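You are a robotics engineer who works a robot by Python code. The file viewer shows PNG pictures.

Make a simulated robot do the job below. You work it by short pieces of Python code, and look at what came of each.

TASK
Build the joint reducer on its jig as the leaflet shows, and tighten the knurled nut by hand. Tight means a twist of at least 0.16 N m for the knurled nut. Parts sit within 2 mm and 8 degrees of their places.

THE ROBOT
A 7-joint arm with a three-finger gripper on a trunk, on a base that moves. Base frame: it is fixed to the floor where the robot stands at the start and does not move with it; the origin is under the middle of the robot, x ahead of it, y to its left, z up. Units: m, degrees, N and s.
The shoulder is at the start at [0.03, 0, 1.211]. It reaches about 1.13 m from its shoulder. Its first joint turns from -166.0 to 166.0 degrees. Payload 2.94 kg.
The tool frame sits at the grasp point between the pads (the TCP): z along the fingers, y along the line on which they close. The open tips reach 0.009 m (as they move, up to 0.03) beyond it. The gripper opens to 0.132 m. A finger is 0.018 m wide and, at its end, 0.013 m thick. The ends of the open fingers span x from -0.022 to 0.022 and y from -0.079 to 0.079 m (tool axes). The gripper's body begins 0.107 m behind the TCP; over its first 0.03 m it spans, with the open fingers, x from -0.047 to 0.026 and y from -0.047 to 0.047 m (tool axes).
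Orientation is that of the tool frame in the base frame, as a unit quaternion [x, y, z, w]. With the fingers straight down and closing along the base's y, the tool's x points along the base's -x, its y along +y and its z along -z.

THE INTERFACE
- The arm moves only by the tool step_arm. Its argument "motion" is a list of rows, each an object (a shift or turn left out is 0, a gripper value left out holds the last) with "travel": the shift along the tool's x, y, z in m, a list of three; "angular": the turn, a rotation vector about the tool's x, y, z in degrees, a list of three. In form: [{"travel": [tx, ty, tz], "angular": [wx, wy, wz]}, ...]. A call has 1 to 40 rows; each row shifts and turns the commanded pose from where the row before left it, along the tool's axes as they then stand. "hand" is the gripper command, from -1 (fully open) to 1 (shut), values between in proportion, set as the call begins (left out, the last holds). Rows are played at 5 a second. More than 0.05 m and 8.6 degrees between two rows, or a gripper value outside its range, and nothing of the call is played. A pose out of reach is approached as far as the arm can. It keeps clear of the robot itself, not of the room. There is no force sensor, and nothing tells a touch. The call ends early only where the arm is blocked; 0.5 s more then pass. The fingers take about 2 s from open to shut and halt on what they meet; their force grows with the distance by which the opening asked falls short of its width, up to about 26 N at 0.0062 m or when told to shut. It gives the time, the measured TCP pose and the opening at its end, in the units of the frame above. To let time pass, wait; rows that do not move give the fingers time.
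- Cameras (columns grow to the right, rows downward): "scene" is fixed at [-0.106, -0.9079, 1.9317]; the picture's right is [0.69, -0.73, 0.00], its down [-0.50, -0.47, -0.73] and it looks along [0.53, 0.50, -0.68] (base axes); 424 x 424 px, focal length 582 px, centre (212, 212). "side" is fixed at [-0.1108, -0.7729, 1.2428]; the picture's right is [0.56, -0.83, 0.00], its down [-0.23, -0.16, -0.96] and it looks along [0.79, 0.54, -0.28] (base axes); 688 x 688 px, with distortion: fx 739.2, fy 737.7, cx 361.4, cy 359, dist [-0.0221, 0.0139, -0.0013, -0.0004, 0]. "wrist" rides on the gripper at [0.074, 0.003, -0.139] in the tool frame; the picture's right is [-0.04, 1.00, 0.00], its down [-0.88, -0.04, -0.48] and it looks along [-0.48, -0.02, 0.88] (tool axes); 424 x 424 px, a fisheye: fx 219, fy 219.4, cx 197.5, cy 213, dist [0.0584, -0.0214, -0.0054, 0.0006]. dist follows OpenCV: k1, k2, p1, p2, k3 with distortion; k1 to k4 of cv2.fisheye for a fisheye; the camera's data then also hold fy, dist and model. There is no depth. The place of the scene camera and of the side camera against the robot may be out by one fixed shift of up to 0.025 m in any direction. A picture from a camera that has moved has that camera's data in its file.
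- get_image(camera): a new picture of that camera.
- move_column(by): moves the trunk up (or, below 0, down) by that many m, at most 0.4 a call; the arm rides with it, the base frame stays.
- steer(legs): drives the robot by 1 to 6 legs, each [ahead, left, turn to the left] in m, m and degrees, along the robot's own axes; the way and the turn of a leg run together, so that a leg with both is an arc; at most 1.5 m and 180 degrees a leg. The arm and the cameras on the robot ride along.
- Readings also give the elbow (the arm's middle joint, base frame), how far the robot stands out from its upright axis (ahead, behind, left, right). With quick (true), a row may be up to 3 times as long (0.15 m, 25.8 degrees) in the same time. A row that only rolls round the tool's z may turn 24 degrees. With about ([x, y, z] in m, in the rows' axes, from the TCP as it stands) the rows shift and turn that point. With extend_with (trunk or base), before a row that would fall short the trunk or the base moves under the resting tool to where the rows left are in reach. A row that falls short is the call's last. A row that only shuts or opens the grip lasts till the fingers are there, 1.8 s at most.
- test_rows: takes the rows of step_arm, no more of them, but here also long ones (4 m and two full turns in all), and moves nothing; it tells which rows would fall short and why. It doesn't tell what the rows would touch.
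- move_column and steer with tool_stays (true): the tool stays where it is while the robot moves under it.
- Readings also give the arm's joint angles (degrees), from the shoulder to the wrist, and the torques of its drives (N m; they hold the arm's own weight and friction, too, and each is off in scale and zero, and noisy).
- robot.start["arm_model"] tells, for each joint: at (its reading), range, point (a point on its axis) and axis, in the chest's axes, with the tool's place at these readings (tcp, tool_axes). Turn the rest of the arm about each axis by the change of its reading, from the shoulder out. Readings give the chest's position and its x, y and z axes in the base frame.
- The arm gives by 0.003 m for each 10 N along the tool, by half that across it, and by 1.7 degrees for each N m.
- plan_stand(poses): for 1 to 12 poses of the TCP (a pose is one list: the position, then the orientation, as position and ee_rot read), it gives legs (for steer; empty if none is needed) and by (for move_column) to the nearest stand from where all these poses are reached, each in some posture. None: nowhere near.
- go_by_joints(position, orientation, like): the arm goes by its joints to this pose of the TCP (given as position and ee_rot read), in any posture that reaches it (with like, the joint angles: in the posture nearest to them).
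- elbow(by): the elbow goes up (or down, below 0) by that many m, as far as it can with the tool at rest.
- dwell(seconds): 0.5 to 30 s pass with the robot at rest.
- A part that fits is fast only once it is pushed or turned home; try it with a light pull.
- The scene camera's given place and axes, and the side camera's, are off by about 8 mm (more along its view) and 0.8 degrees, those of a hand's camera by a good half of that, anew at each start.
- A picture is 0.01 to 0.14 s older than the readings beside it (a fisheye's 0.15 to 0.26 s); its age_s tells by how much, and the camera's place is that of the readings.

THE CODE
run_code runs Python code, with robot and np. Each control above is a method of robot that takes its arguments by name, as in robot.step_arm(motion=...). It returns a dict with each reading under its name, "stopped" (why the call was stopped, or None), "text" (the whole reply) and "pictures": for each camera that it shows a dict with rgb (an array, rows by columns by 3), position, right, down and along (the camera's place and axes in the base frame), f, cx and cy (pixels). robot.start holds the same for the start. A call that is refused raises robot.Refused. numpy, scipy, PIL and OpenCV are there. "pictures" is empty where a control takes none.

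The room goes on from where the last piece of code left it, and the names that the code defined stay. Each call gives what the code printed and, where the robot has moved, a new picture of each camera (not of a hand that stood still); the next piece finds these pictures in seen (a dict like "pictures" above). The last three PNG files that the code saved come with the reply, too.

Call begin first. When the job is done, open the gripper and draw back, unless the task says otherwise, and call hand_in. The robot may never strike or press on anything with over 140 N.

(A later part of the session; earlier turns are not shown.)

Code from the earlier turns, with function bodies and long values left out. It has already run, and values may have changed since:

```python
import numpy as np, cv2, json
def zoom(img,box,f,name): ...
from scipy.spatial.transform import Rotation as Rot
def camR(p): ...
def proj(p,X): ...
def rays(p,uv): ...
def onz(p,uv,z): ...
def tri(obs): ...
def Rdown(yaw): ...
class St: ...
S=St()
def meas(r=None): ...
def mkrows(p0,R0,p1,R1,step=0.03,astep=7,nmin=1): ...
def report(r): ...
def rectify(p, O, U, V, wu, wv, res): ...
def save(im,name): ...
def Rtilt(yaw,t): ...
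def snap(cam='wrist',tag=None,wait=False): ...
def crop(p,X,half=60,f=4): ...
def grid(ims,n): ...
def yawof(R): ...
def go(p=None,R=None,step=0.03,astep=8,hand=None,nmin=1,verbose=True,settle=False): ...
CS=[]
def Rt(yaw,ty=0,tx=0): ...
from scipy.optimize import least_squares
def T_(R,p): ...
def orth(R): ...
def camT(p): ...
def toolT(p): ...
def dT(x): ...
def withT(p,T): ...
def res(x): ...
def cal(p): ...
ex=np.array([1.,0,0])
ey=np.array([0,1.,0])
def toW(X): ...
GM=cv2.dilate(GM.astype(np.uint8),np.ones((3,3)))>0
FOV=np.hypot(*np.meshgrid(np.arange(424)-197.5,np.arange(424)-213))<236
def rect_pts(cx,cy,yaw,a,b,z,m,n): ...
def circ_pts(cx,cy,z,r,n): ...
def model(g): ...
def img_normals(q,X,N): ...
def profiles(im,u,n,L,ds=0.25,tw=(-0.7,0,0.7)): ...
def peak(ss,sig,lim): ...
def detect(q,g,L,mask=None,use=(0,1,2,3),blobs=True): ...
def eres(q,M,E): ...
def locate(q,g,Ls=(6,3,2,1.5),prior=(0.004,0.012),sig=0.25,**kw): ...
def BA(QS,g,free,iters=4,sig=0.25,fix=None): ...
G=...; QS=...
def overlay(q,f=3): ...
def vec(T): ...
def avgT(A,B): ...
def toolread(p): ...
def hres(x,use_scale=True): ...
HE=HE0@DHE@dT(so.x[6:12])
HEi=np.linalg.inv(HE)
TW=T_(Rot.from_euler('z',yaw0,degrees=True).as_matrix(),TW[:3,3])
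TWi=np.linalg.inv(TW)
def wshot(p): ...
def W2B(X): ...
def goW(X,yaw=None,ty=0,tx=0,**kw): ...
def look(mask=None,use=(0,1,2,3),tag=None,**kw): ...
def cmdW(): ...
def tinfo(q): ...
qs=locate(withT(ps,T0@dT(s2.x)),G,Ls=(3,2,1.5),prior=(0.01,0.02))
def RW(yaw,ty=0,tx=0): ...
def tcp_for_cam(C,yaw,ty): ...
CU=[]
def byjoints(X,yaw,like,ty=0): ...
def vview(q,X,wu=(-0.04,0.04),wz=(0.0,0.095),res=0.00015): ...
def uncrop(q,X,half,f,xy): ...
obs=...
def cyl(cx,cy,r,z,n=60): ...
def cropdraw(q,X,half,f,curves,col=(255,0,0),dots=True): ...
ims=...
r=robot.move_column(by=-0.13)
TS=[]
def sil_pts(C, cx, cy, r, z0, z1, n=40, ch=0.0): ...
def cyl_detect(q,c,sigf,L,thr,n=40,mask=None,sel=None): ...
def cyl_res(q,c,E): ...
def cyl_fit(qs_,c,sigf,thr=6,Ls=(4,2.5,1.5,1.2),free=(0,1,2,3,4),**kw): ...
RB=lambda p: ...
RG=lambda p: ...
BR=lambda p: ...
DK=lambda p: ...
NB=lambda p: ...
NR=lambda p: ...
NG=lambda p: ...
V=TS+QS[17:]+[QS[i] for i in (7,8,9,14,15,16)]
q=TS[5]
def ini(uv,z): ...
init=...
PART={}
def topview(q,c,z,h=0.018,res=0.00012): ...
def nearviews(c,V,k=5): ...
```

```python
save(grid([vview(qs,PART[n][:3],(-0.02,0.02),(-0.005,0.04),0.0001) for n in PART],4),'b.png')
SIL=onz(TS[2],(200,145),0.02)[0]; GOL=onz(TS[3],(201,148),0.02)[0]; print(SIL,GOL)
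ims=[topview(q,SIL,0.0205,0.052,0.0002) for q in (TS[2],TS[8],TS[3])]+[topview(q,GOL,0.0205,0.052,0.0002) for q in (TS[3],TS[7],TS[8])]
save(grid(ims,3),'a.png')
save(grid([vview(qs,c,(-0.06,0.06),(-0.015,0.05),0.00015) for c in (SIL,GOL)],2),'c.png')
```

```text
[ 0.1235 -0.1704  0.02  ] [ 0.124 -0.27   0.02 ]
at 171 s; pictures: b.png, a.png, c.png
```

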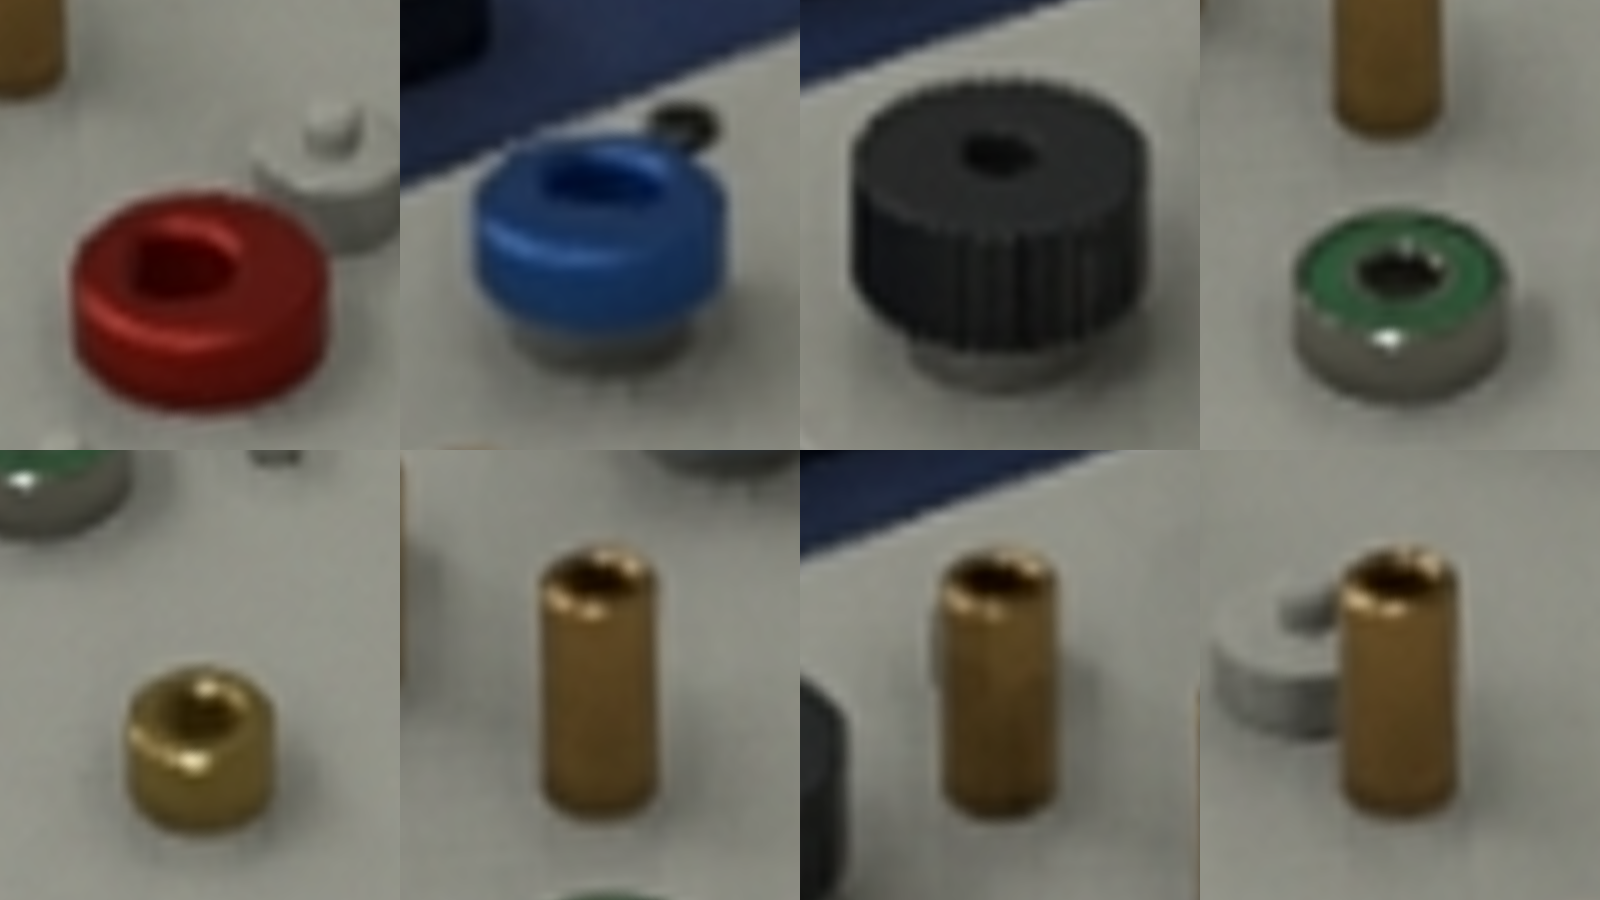

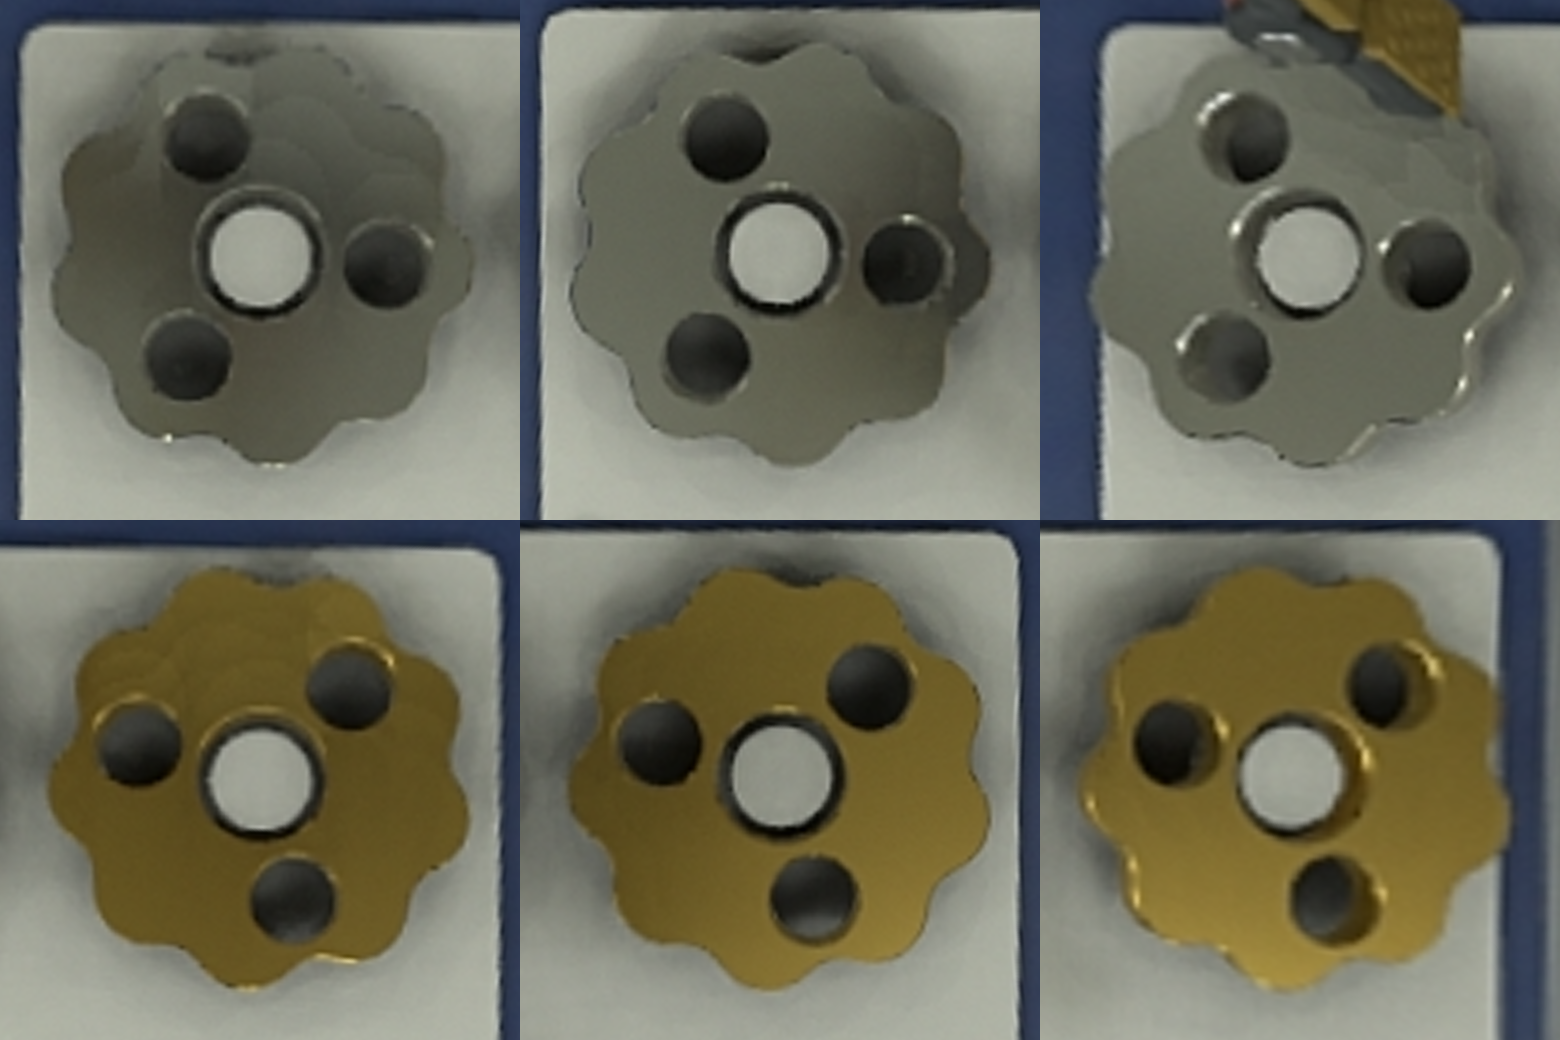

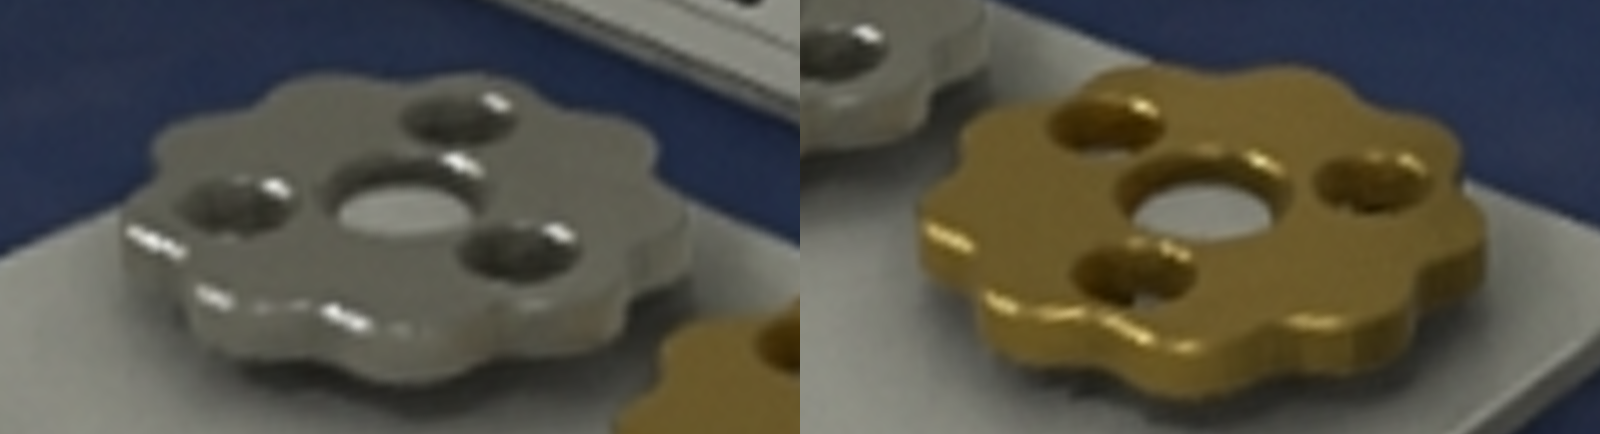

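```python
def grip(h,n=1,settle=True):
    r=robot.step_arm(motion=[{'travel':[0,0,0],'angular':[0,0,0]}]*n,hand=float(h)); S.last=r; S.hand=h
    if settle: S.last=r=robot.dwell(seconds=0.6)
    return r['grip_width']
goW([-0.06,-0.25,0.14],52,settle=True)
FS=[]
q0=look(); tinfo(q0)
for h in (-1,-0.6,-0.3,0,0.3,0.5,0.6,0.7,0.8,0.9,1):
    w=grip(h); a=snap(tag='fing'); b=wshot(snap('side')); FS.append((h,w,a,b)); print(h,w,S.last['position'])
Tt=q0['tool']
def toolview(b,Tt,x=0,wy=(-0.09,0.09),wz=(-0.05,0.04),res=0.0003): return rectify(b,Tt[:3,3]+Tt[:3,0]*x,-Tt[:3,1],Tt[:3,2],wy,wz,res)
def ticks(im,wy,wz,res,st=0.01):
    im=im.copy()
    for z in np.arange(np.ceil(wz[0]/st),wz[1]/st)*st:
        for y in np.arange(np.ceil(wy[0]/st),wy[1]/st)*st: cv2.circle(im,(int(round((y-wy[0])/res)),int(round((z-wz[0])/res))),1,(255,0,0) if abs(z)>1e-6 and abs(y)>1e-6 else (0,255,0),-1)
    return im
save(grid([ticks(toolview(b,Tt),(-0.09,0.09),(-0.05,0.04),0.0003) for h,w,a,b in FS],3),'a.png')
save(grid([a['rgb'] for h,w,a,b in FS],4),'b.png')
```

```text
t 174.0 pos [ 0.4083 -0.474   1.0009] err mm [-0.6  0.5  1.2] ang [-0.01  0.47 -0.  ] w 0.132 stopped None
tool mm [ -60.62 -249.58  141.85] -cmd [-0.62  0.42  1.85] rot [-0.25  0.39 -0.01] rms 0.11 n 246 w 0.132
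-1 0.132 [0.4082, -0.4741, 1.001]
-0.6 0.1059 [0.4084, -0.4742, 1.0014]
-0.3 0.0859 [0.4085, -0.474, 1.0014]
0 0.0658 [0.4089, -0.4743, 1.0015]
0.3 0.0462 [0.4086, -0.4739, 1.0016]
0.5 0.0327 [0.4088, -0.4735, 1.0003]
0.6 0.0258 [0.4085, -0.4732, 1.0004]
0.7 0.0202 [0.409, -0.4736, 1.0005]
0.8 0.013 [0.4077, -0.4721, 1.0011]
0.9 0.0063 [0.4083, -0.4748, 1.0016]
1 0.0 [0.4081, -0.4744, 1.0017]
at 190 s; pictures: scene, wrist, side, a.png, b.png
```

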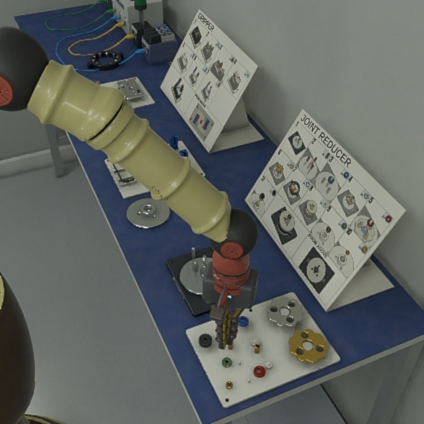

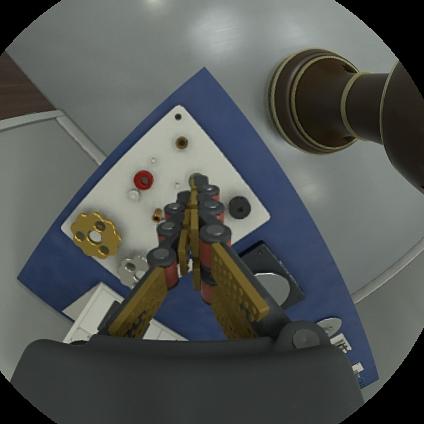

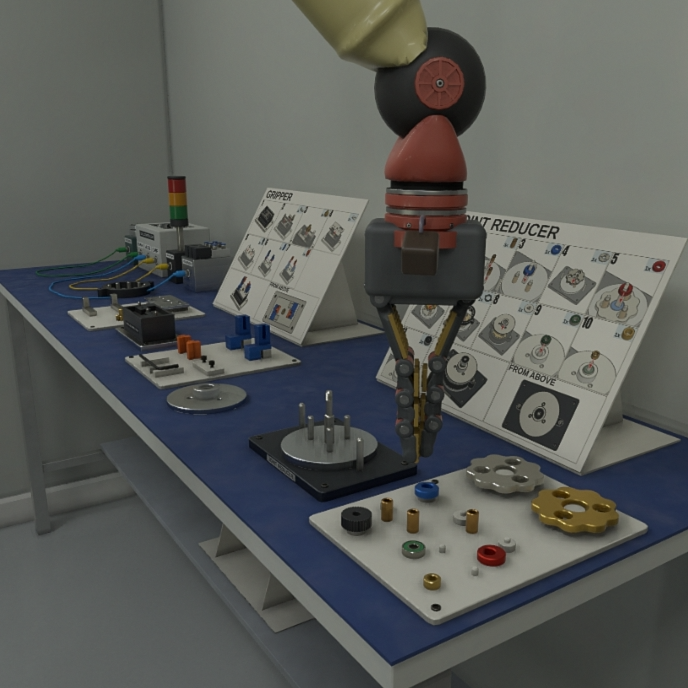

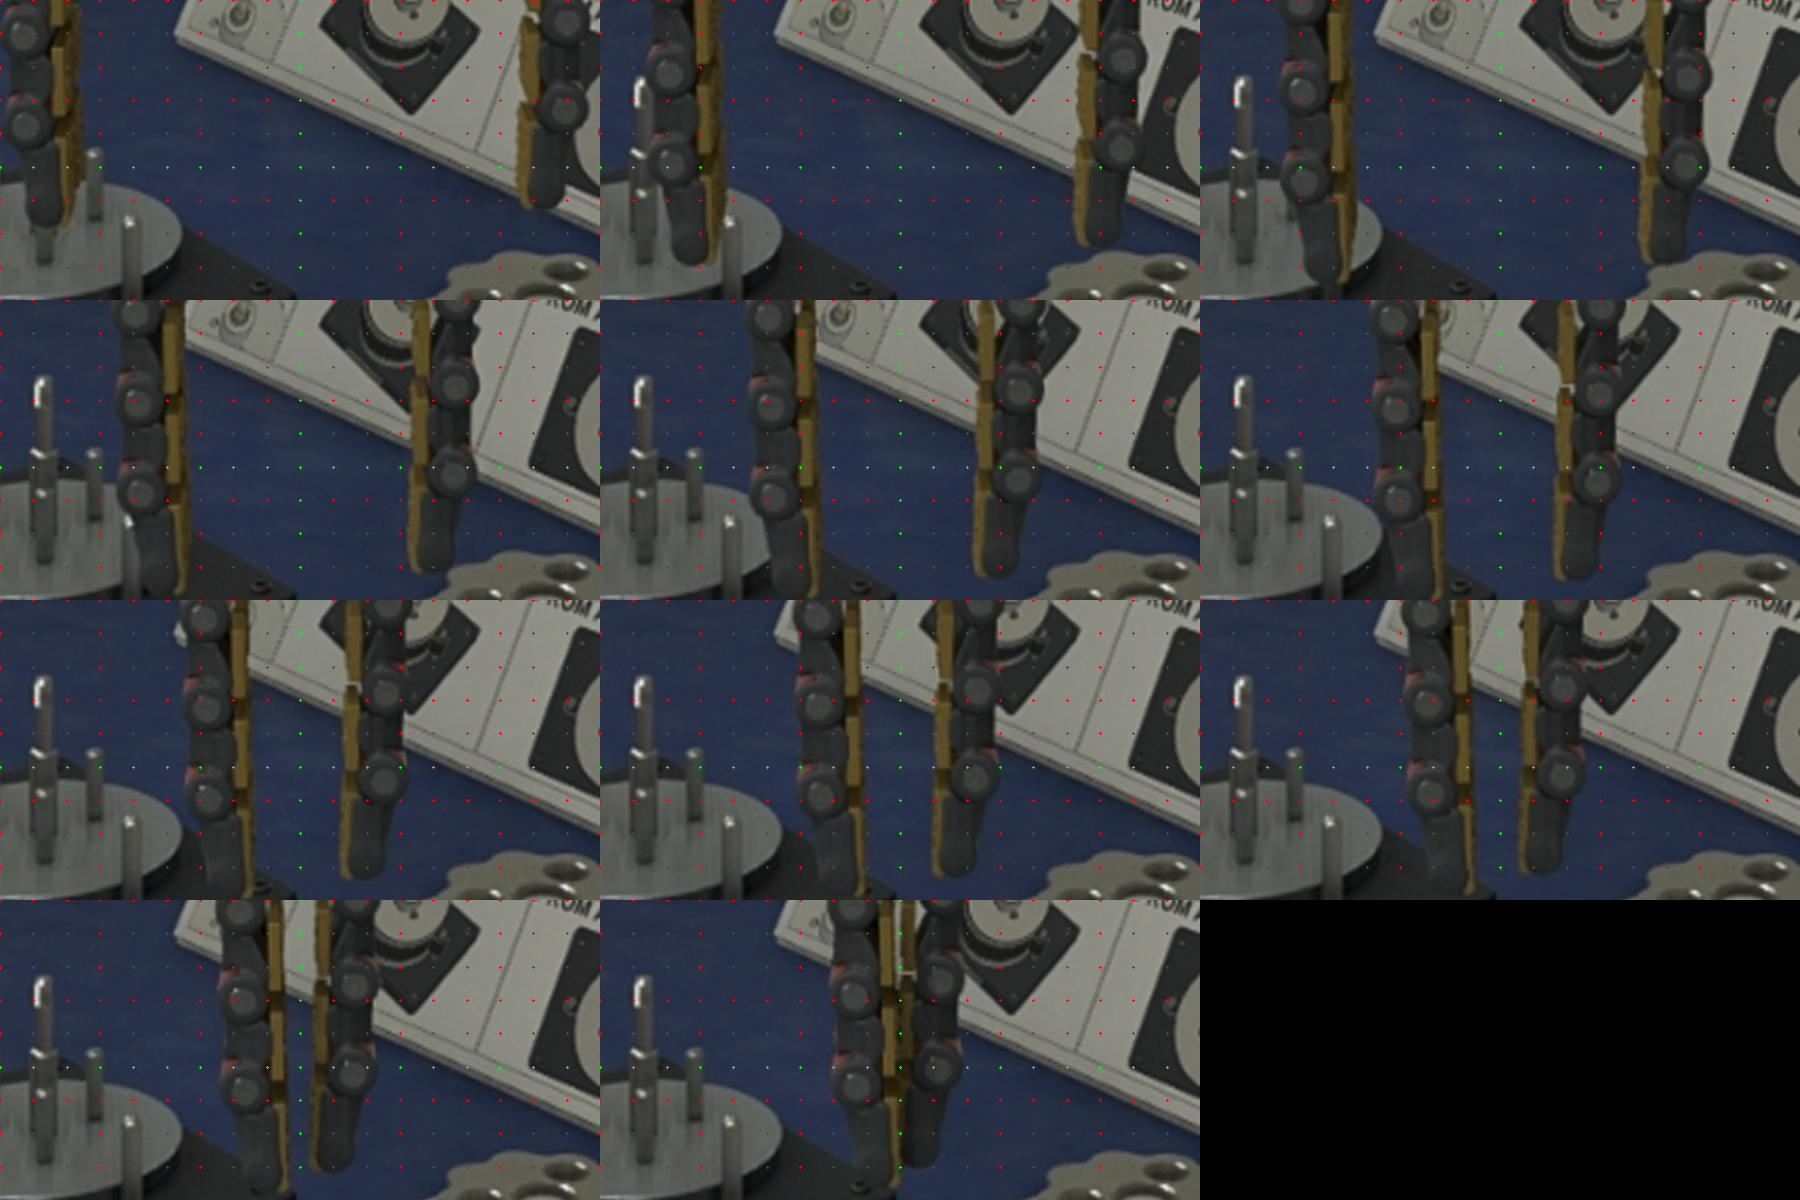

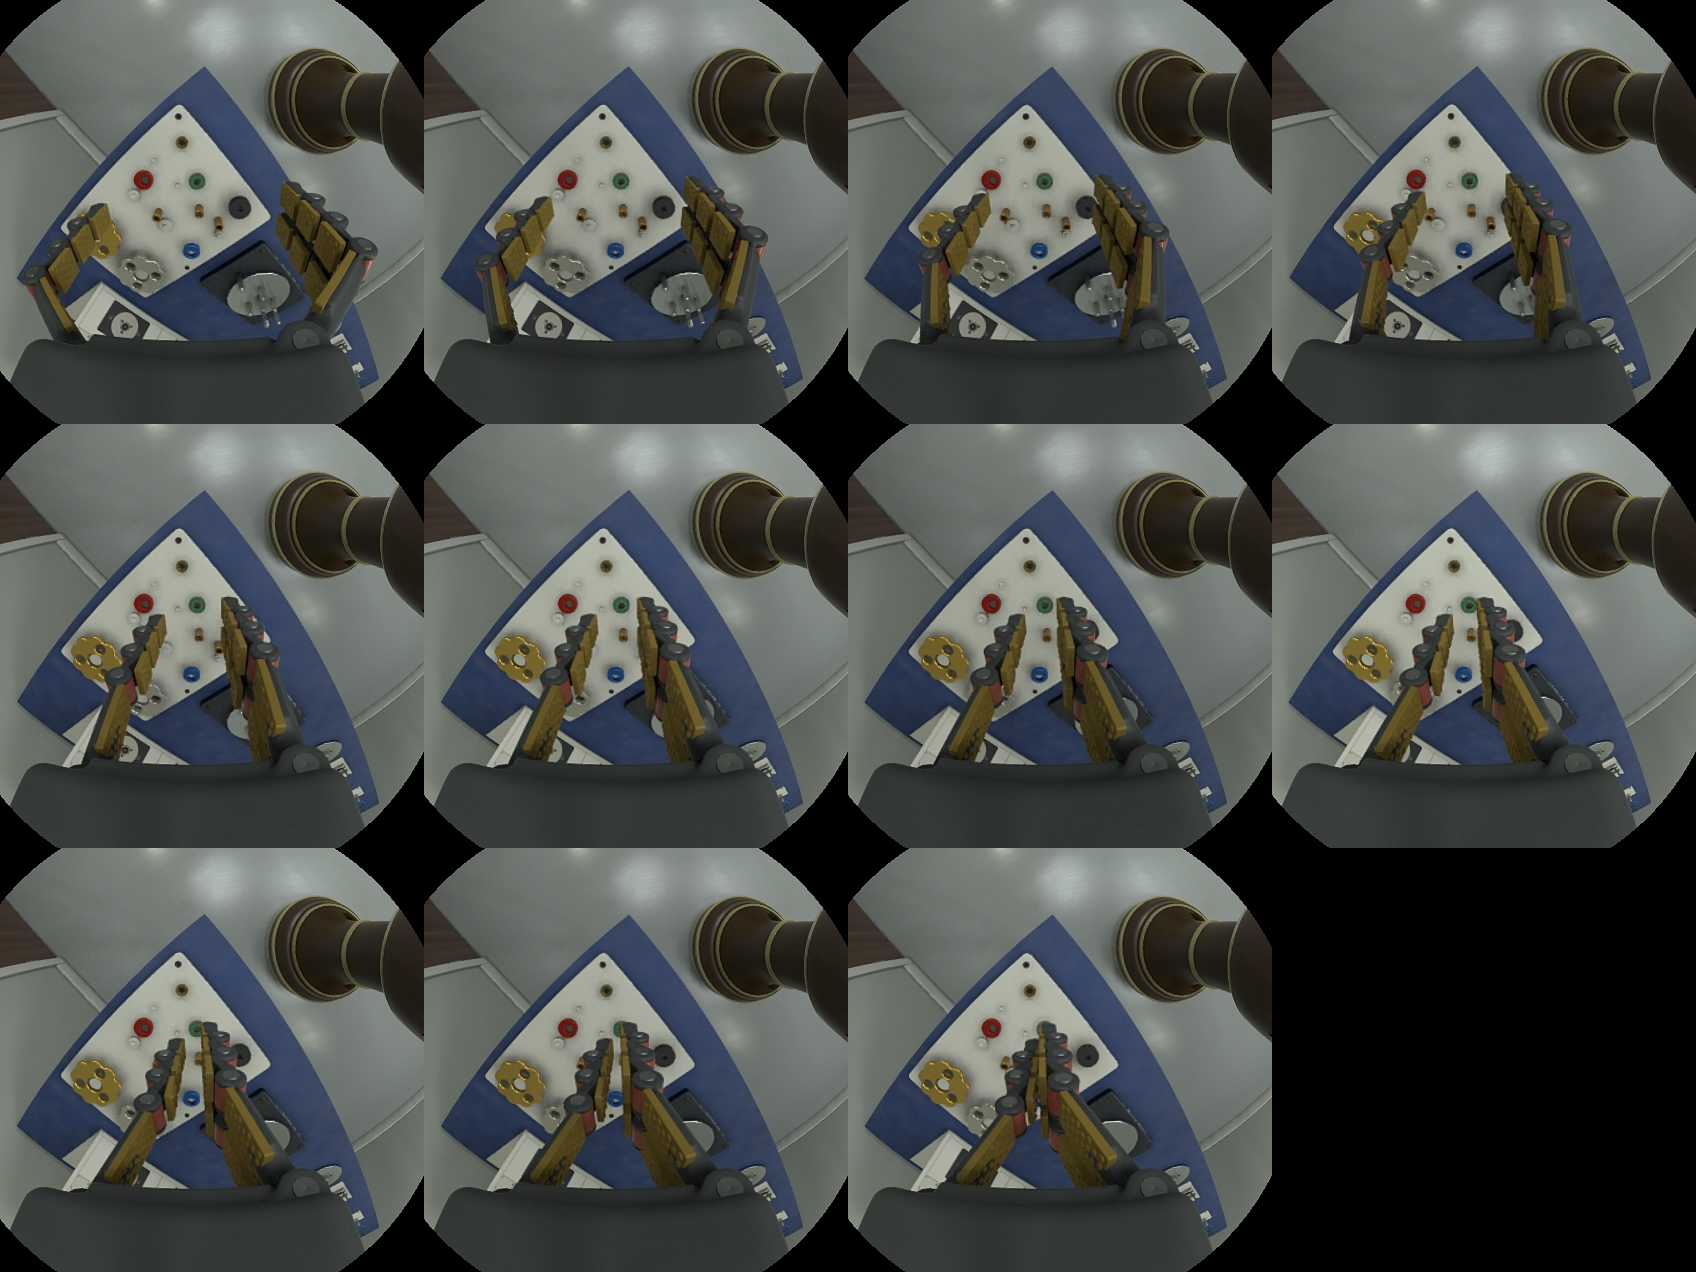

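```python
def tip(w): return 0.030-(0.0677-np.sqrt(0.0677**2-(w/2-0.0175)**2))
def hw(w): return 1-2*w/0.132
CAMT=withT(CS[0],HE)   # wrist camera in the tool frame
BODY=np.zeros((424,424),bool); BODY[330:]=GM[330:]
def hull_mask(m,X):
    uv=proj(CAMT,X); cv2.fillConvexPoly(m,cv2.convexHull(np.round(uv).astype(np.int32)),1)
def box(xr,yr,zr): return np.array([[x,y,z] for x in np.linspace(*xr,3) for y in np.linspace(*yr,2) for z in np.linspace(*zr,4)])
def fmask(w,held=None):
    m=BODY.astype(np.uint8); t=tip(w)
    for s_,hx in ((1,0.024),(-1,0.011)):
        for z0,z1,th in ((t-0.02,t+0.001,0.014),(t-0.06,t-0.02,0.02),(t-0.09,t-0.06,0.021)):
            hull_mask(m,box((-hx,hx),(s_*(w/2-0.001),s_*(w/2+th)),(z0,z1)))
        hull_mask(m,np.vstack([box((-hx,hx),(s_*(w/2),s_*(w/2+0.021)),(t-0.08,t-0.07)),box((-hx,hx),(s_*0.018,s_*0.042),(-0.11,-0.1))]))
    if held is not None:
        x,y,r_,z0,z1=held; hull_mask(m,np.vstack([cyl(x,y,r_,z0),cyl(x,y,r_,z1)]))
    return cv2.dilate(m,np.ones((5,5)))>0
S.held=None; S.use=(0,1,2,3)
def look(tag=None,show=False,**kw):
    p=snap(tag=tag); m=fmask(p['w'],S.held); q=locate(wshot(p),G,Ls=(3,1.5),prior=(0.0008,0.002),sig=0.2,mask=m,use=S.use,**kw); q['tool']=camT(q)@HEi; q['mask']=m; q['cmd']=cmdW()
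    if show: tinfo(q)
    return q
grip(hw(0.03))
goW([-0.0128,-0.0221,0.135],85,settle=True); q=look(show=True); print(np.sqrt(np.diag(q['cov'])))
X=np.array([-0.0128,-0.0221,0.135]); prev=q['tool'][:3,3]
for d in [(0,0,0),(.5,0,0),(.5,0,0),(.5,0,0),(-.5,0,0),(-.5,0,0),(-.5,0,0),(0,.5,0),(0,.5,0),(0,.5,0),(0,-.5,0),(0,-.5,0),(0,-.5,0),(0,0,-1),(0,0,-1),(0,0,-1),(0,0,1),(0,0,1),(0,0,1)]:
    X=X+np.array(d)/1000; goW(X,85,settle=True,verbose=False); q=look(); t=q['tool'][:3,3]
    print(d,'moved',np.round((t-prev)*1000,2),'off',np.round((t-X)*1000,2),'read',np.round(((TWi@toolread(q))[:3,3]-X)*1000,2),'rot',np.round(np.degrees(Rot.from_matrix(q['tool'][:3,:3]@cmdW()[:3,:3].T).as_rotvec()),2)); prev=t
im=overlay(q,2); im[cv2.resize(q['mask'].astype(np.uint8),None,fx=2,fy=2)>0]//=2; save(im,'a.png')
```

```text
t 194.3 pos [ 0.5386 -0.2813  0.9944] err mm [-0.1 -0.  -0.3] ang [ 0.08  0.32 -0.38] w 0.0299 stopped None
tool mm [-13.07 -22.16 135.35] -cmd [-0.27 -0.06  0.35] rot [-0.18  0.16 -0.33] rms 0.11 n 123 w 0.0299
[0.0003 0.0003 0.0001 0.0009 0.0008 0.0004]
(0, 0, 0) moved [0.01 0.08 0.05] off [-0.26  0.02  0.4 ] read [-306.21   13.66 -430.19] rot [-0.13  0.15 -0.34]
(0.5, 0, 0) moved [ 0.51 -0.03 -0.82] off [-0.25 -0.01 -0.42] read [-305.89   13.93 -430.9 ] rot [-0.14  0.16 -0.33]
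(0.5, 0, 0) moved [1.55 0.34 0.04] off [ 0.81  0.34 -0.38] read [-304.9    14.45 -430.53] rot [-0.12  0.1  -0.32]
(0.5, 0, 0) moved [ 0.19 -1.14  0.13] off [ 0.5  -0.81 -0.25] read [-305.15   13.56 -430.61] rot [-0.13  0.13 -0.32]
(-0.5, 0, 0) moved [-1.23  0.9   0.26] off [-0.23  0.09  0.01] read [-306.4    13.98 -430.08] rot [-0.13  0.15 -0.32]
(-0.5, 0, 0) moved [-0.02 -0.07  0.  ] off [0.25 0.02 0.02] read [-305.9    13.94 -430.03] rot [-0.12  0.14 -0.32]
(-0.5, 0, 0) moved [-0.43  0.27  0.2 ] off [0.32 0.29 0.22] read [-305.88   14.16 -429.88] rot [-0.12  0.13 -0.34]
(0, 0.5, 0) moved [ 0.12  0.1  -0.06] off [ 0.44 -0.11  0.16] read [-305.85   13.72 -429.91] rot [-0.15  0.17 -0.34]
(0, 0.5, 0) moved [-0.07  1.54  0.18] off [0.37 0.93 0.34] read [-306.35   14.5  -429.92] rot [-0.14  0.15 -0.33]
(0, 0.5, 0) moved [-0.56  0.33  0.2 ] off [-0.19  0.76  0.53] read [-306.51   14.44 -429.72] rot [-0.13  0.11 -0.33]
(0, -0.5, 0) moved [ 0.11 -0.09 -0.05] off [-0.08  1.17  0.49] read [-306.44   14.92 -429.74] rot [-0.13  0.13 -0.33]
(0, -0.5, 0) moved [-0.1  -0.76  0.49] off [-0.18  0.9   0.97] read [-306.45   14.78 -429.25] rot [-0.15  0.18 -0.34]
(0, -0.5, 0) moved [ 0.11  0.08 -0.03] off [-0.07  1.49  0.95] read [-306.41   15.34 -429.26] rot [-0.17  0.21 -0.34]
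(0, 0, -1) moved [ 0.26 -0.09 -1.87] off [0.19 1.4  0.08] read [-305.58   15.63 -430.09] rot [-0.17  0.17 -0.32]
(0, 0, -1) moved [ 1.07 -0.18 -0.92] off [1.26 1.22 0.15] read [-305.18   15.54 -429.81] rot [-0.14  0.14 -0.32]
(0, 0, -1) moved [-0.69  0.53 -0.5 ] off [0.57 1.75 0.66] read [-305.58   15.61 -429.15] rot [-0.15  0.18 -0.33]
(0, 0, 1) moved [-0.03 -0.08 -0.04] off [ 0.54  1.67 -0.38] read [-305.63   15.55 -430.18] rot [-0.12  0.18 -0.34]
(0, 0, 1) moved [-0.16 -1.02  1.1 ] off [ 0.39  0.64 -0.28] read [-305.54   14.6  -430.88] rot [-0.12  0.11 -0.32]
(0, 0, 1) moved [0.06 1.31 1.03] off [ 0.45  1.95 -0.25] read [-305.72   15.93 -430.56] rot [-0.19  0.15 -0.31]
at 213 s; pictures: scene, wrist, side, a.png
```

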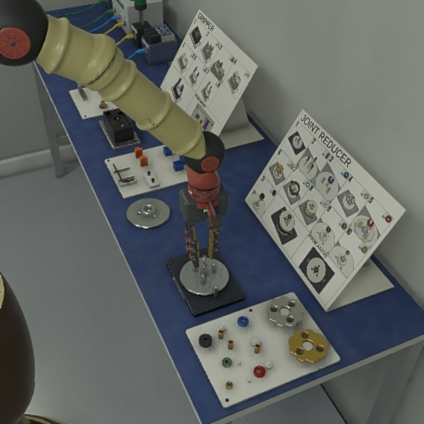

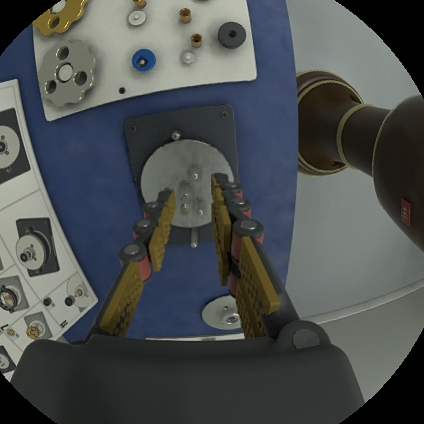

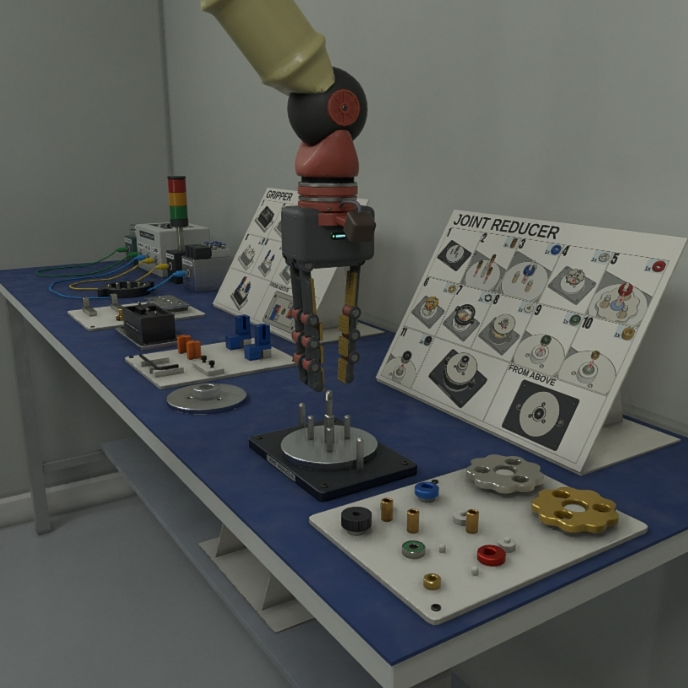

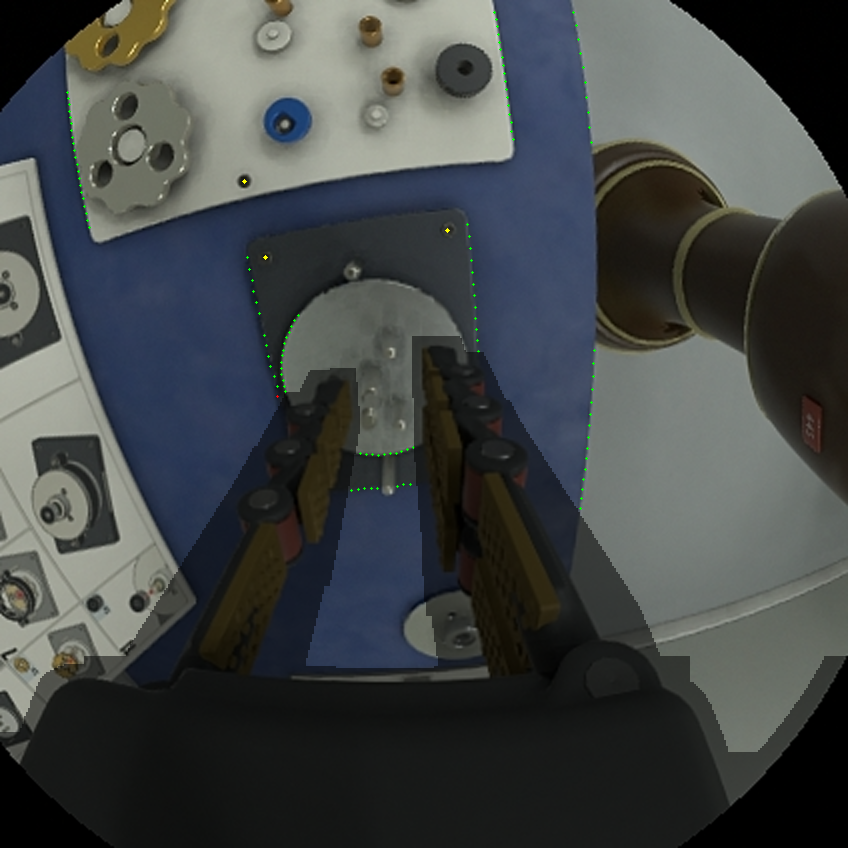

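```python
def off(q): return np.round((q['tool'][:3,3]-q['cmd'][:3,3])*1000,2)
def rd(): return np.round((TWi[:3,:3]@(meas()[0]-S.p))*1000,2)
for i in range(4):
    S.last=robot.dwell(seconds=1.0); q=look(); print('dwell',off(q),rd(),S.last['joint angles'],S.last['chest position'])
for i in range(3):
    S.last=robot.step_arm(motion=[{'travel':[0,0,0]}]*5); S.last=robot.dwell(seconds=0.5); q=look(); print('zero rows',off(q),rd(),S.last['joint angles'],S.last['chest position'])
for k in range(3):
    goW(X+[0,0,0.03],85,settle=True,verbose=False); q=look(); print('up',off(q),rd(),S.last['joint angles'],S.last['chest position'])
    for dz in (0.02,0.01,0.0):
        goW(X+[0,0,dz],85,step=0.002,settle=True,verbose=False); q=look(); print('down',off(q),rd(),S.last['joint angles'],S.last['chest position'])
```

```text
dwell [ 0.48  1.97 -0.26] [ 0.92  2.2  -0.41] [28.8, 24.5, 19.5, 95.6, -0.1, 40.3, -91.2] [0.0051, -0.0018, 1.2179]
dwell [ 0.42  1.89 -0.25] [ 0.82  2.16 -0.41] [28.8, 24.5, 19.5, 95.6, -0.1, 40.3, -91.2] [0.0051, -0.0018, 1.2179]
dwell [ 0.48  1.94 -0.27] [ 0.82  2.16 -0.41] [28.8, 24.5, 19.5, 95.6, -0.1, 40.3, -91.2] [0.0051, -0.0018, 1.2179]
dwell [ 0.46  1.96 -0.27] [ 0.92  2.2  -0.41] [28.8, 24.5, 19.5, 95.6, -0.1, 40.3, -91.2] [0.0051, -0.0018, 1.2179]
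zero rows [ 0.48  1.95 -0.25] [ 0.82  2.16 -0.41] [28.8, 24.5, 19.5, 95.6, -0.1, 40.3, -91.2] [0.0051, -0.0018, 1.2179]
zero rows [ 0.46  1.96 -0.28] [ 0.82  2.16 -0.41] [28.8, 24.5, 19.5, 95.6, -0.1, 40.3, -91.2] [0.0051, -0.0018, 1.2179]
zero rows [ 0.47  1.94 -0.25] [ 0.82  2.16 -0.41] [28.8, 24.5, 19.5, 95.6, -0.1, 40.3, -91.2] [0.0051, -0.0018, 1.2179]
up [0.42 1.09 0.89] [0.87 0.45 2.29] [28.9, 22.3, 18.3, 95.8, -0.1, 43.5, -91.2] [0.0056, -0.0016, 1.2182]
down [ 1.27  1.02 -0.06] [ 0.39  0.58 -0.61] [29.0, 23.1, 18.8, 95.6, -0.1, 42.4, -91.3] [0.0058, -0.0018, 1.2182]
down [0.93 0.71 1.02] [1.52 1.26 0.99] [28.9, 23.8, 19.2, 95.5, -0.1, 41.5, -91.3] [0.0059, -0.0018, 1.2182]
down [0.41 1.38 0.08] [0.91 0.36 0.49] [28.9, 24.4, 19.8, 95.4, -0.1, 40.4, -91.2] [0.0059, -0.0018, 1.2182]
up [0.65 1.35 0.9 ] [0.33 0.99 0.29] [28.9, 22.3, 18.6, 95.6, -0.1, 43.5, -91.2] [0.0056, -0.0016, 1.2182]
down [0.52 0.46 0.88] [ 2.18 -0.09 -0.41] [29.0, 23.0, 19.0, 95.5, -0.1, 42.5, -91.3] [0.0059, -0.0018, 1.2182]
down [0.24 0.26 0.38] [ 0.03  1.19 -0.41] [29.0, 23.6, 19.5, 95.4, -0.1, 41.4, -91.3] [0.0059, -0.0018, 1.2182]
down [ 0.02  0.77 -0.4 ] [-0.34  1.04 -0.41] [28.9, 24.3, 20.1, 95.3, -0.1, 40.3, -91.2] [0.0059, -0.0018, 1.2182]
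up [-0.56  1.34  0.92] [0.31 0.77 0.69] [28.9, 21.9, 18.9, 95.7, -0.1, 43.5, -91.2] [0.0055, -0.0009, 1.2167]
down [-0.23  1.26 -0.58] [ 0.43  0.49 -0.31] [28.9, 22.8, 19.4, 95.4, -0.1, 42.3, -91.2] [0.0059, -0.0011, 1.2167]
down [ 0.42  0.17 -0.56] [-0.09  0.71 -0.91] [29.0, 23.6, 19.8, 95.2, -0.1, 41.4, -91.3] [0.0059, -0.0011, 1.2167]
down [ 0.04  1.96 -1.23] [-0.12  1.56 -0.61] [28.8, 24.2, 20.4, 95.2, -0.1, 40.3, -91.1] [0.0059, -0.0011, 1.2167]
at 242 s; pictures: scene, wrist, side
```

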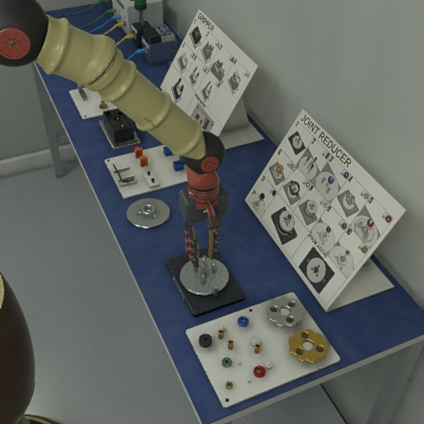

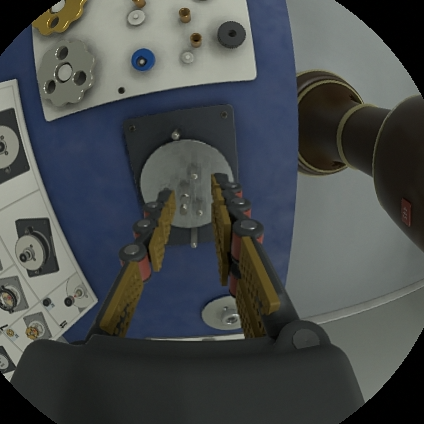

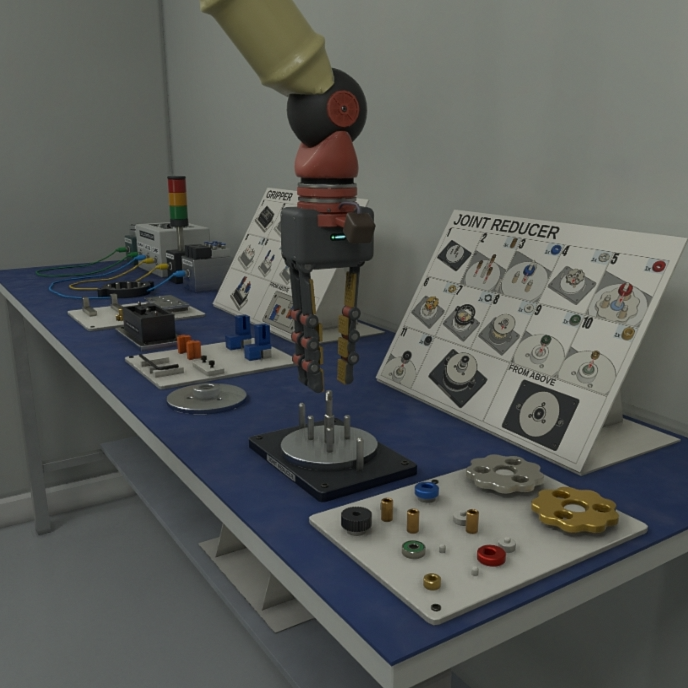

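```python
S.bias=np.zeros(3); S.rb=np.zeros(3)
def setW(T,**kw):
    B=TW@T; return go(B[:3,3],B[:3,:3],**kw)
def aimT(X,R,pt): return T_(R,np.asarray(X,float)-R@np.asarray(pt,float))
def RWo(yaw): return RW(yaw) if np.isscalar(yaw) else yaw
def moveto(X,yaw,pt=(0,0,0),step=0.03,settle=True,**kw):
    R=Rot.from_rotvec(S.rb).as_matrix()@RWo(yaw)
    return setW(aimT(np.asarray(X,float)+S.bias,R,pt),step=step,settle=settle,verbose=False,**kw)
def errs(q,X,yaw,pt):
    T=q['tool']; return np.asarray(X,float)-(T[:3,:3]@np.asarray(pt,float)+T[:3,3]), Rot.from_matrix(RWo(yaw)@T[:3,:3].T).as_rotvec()
def servo(X,yaw,pt=(0,0,0),tol=0.35,tolz=0.7,tola=0.3,maxit=14,step=0.03,first=True,doz=True):
    if first: moveto(X,yaw,pt,step=step)
    for it in range(maxit+1):
        q=look(); e,a=errs(q,X,yaw,pt)
        assert np.linalg.norm(e)<0.008 and q['rms']<0.4,(e,q['rms'])
        if (np.hypot(*e[:2])<tol/1000 and (abs(e[2])<tolz/1000 or not doz) and np.degrees(np.linalg.norm(a))<tola) or it==maxit: break
        gn=0.8 if it==0 else 0.55
        S.bias+=gn*e*[1,1,1 if doz else 0]; S.rb+=0.7*a*(np.degrees(np.abs(a))>0.1); moveto(X,yaw,pt)
    print('servo it',it,'err mm',np.round(-e*1000,2),'deg',np.round(-np.degrees(a),2),'bias',np.round(S.bias*1000,1),'rms %.2f n %d'%(q['rms'],q['nE']),'w',q['w'])
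    return q
PEGS={'pg1':(-0.0245,-0.155,0.007,0.019),'pg2':(0.027,-0.217,0.011,0.019),'pg3':(0.027,-0.2745,0.008,0.019),'pg4':(-0.026,-0.245,0.003,0.012),'pg5':(-0.026,-0.29,0.003,0.012)}
OBST={n:(c[0],c[1],c[2],c[4]+0.001) for n,c in PART.items()}; OBST.update(PEGS); OBST['sil']=(SIL[0],SIL[1],0.043,0.021); OBST['gold']=(GOL[0],GOL[1],0.043,0.021)
def clearance(xy,yaw,w0,w1,ztip,obst,skip=()):
    R=RW(yaw); best=(1,None)
    for n,(x,y,r_,zt) in obst.items():
        if n in skip or zt<ztip-0.002: continue
        t=R.T@np.array([x-xy[0],y-xy[1],0]); th=0.0135 if zt<ztip+0.016 else 0.02
        for s_,hx in ((1,0.022),(-1,0.010)):
            dx=max(abs(t[0])-hx,0); yy=s_*t[1]; dy=max(w0/2-yy,yy-w1/2-th,0); d=np.hypot(dx,dy)-r_
            if d<best[0]: best=(d,n)
    return round(best[0]*1000,1),best[1]
for n in ('b1','b2','b3'):
    print(n,[(y,)+clearance(PART[n],y,0.010,0.024,0.016,OBST,(n,)+(('b1',) if n!='b1' else ())) for y in range(-150,121,15)])
```

```text
b1 [(-150, np.float64(0.6), 'b2'), (-135, np.float64(2.1), 'b2'), (-120, np.float64(8.3), 'b2'), (-105, np.float64(12.9), 'nut'), (-90, np.float64(10.6), 'b2'), (-75, np.float64(6.2), 'b2'), (-60, np.float64(4.1), 'b2'), (-45, np.float64(0.5), 'b2'), (-30, np.float64(-5.0), 'b2'), (-15, np.float64(-2.1), 'b2'), (0, np.float64(1.1), 'b2'), (15, np.float64(2.0), 'b2'), (30, np.float64(0.6), 'b2'), (45, np.float64(-3.0), 'b2'), (60, np.float64(-3.7), 'b2'), (75, np.float64(1.4), 'b2'), (90, np.float64(4.6), 'b2'), (105, np.float64(6.9), 'b2'), (120, np.float64(11.7), 'b2')]
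b2 [(-150, np.float64(-2.6), 'pg1'), (-135, np.float64(-0.9), 'pg1'), (-120, np.float64(-3.8), 'pg1'), (-105, np.float64(-7.0), 'pg1'), (-90, np.float64(-7.0), 'pg1'), (-75, np.float64(-7.0), 'pg1'), (-60, np.float64(-7.0), 'pg1'), (-45, np.float64(-7.0), 'pg1'), (-30, np.float64(-7.0), 'pg1'), (-15, np.float64(-7.0), 'pg1'), (0, np.float64(-7.0), 'pg1'), (15, np.float64(-7.0), 'pg1'), (30, np.float64(-7.0), 'pg1'), (45, np.float64(-7.9), 'nut'), (60, np.float64(-8.4), 'nut'), (75, np.float64(-3.9), 'nut'), (90, np.float64(-4.5), 'pg1'), (105, np.float64(-7.0), 'pg1'), (120, np.float64(-7.0), 'pg1')]
b3 [(-150, np.float64(-8.8), 'pg2'), (-135, np.float64(-6.5), 'pg2'), (-120, np.float64(-4.9), 'pg2'), (-105, np.float64(-7.2), 'pg2'), (-90, np.float64(-11.0), 'pg2'), (-75, np.float64(-11.0), 'pg2'), (-60, np.float64(-11.0), 'pg2'), (-45, np.float64(-11.0), 'pg2'), (-30, np.float64(-11.0), 'pg2'), (-15, np.float64(-11.0), 'pg2'), (0, np.float64(-11.0), 'pg2'), (15, np.float64(-11.0), 'pg2'), (30, np.float64(-11.0), 'pg2'), (45, np.float64(-11.0), 'pg2'), (60, np.float64(-9.0), 'pg2'), (75, np.float64(-4.8), 'pg2'), (90, np.float64(-5.8), 'pg2'), (105, np.float64(-7.7), 'pg2'), (120, np.float64(-10.5), 'pg2')]
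at 242 s; pictures: none, as the robot has not moved
```

```python
ims=[]
for c in [(-0.0255,-0.155),(0.0265,-0.217),(0.0265,-0.2745)]:
    for q in (TS[0],TS[1],TS[4],TS[9],TS[6]):
        ims.append(ticks(topview(q,c,0.018),(-0.018,0.018),(-0.018,0.018),0.00012,0.005))
save(grid(ims,5),'a.png')
save(grid([ticks(vview(qs,[c[0],c[1],0],(-0.02,0.02),(-0.005,0.035),0.0001),(-0.02,0.02),(-0.035,0.005),0.0001,0.005) for c in [(0.0265,-0.217),(0.0265,-0.2745),(-0.026,-0.245)]],3),'b.png')
```

```text
at 242 s; pictures: a.png, b.png
```

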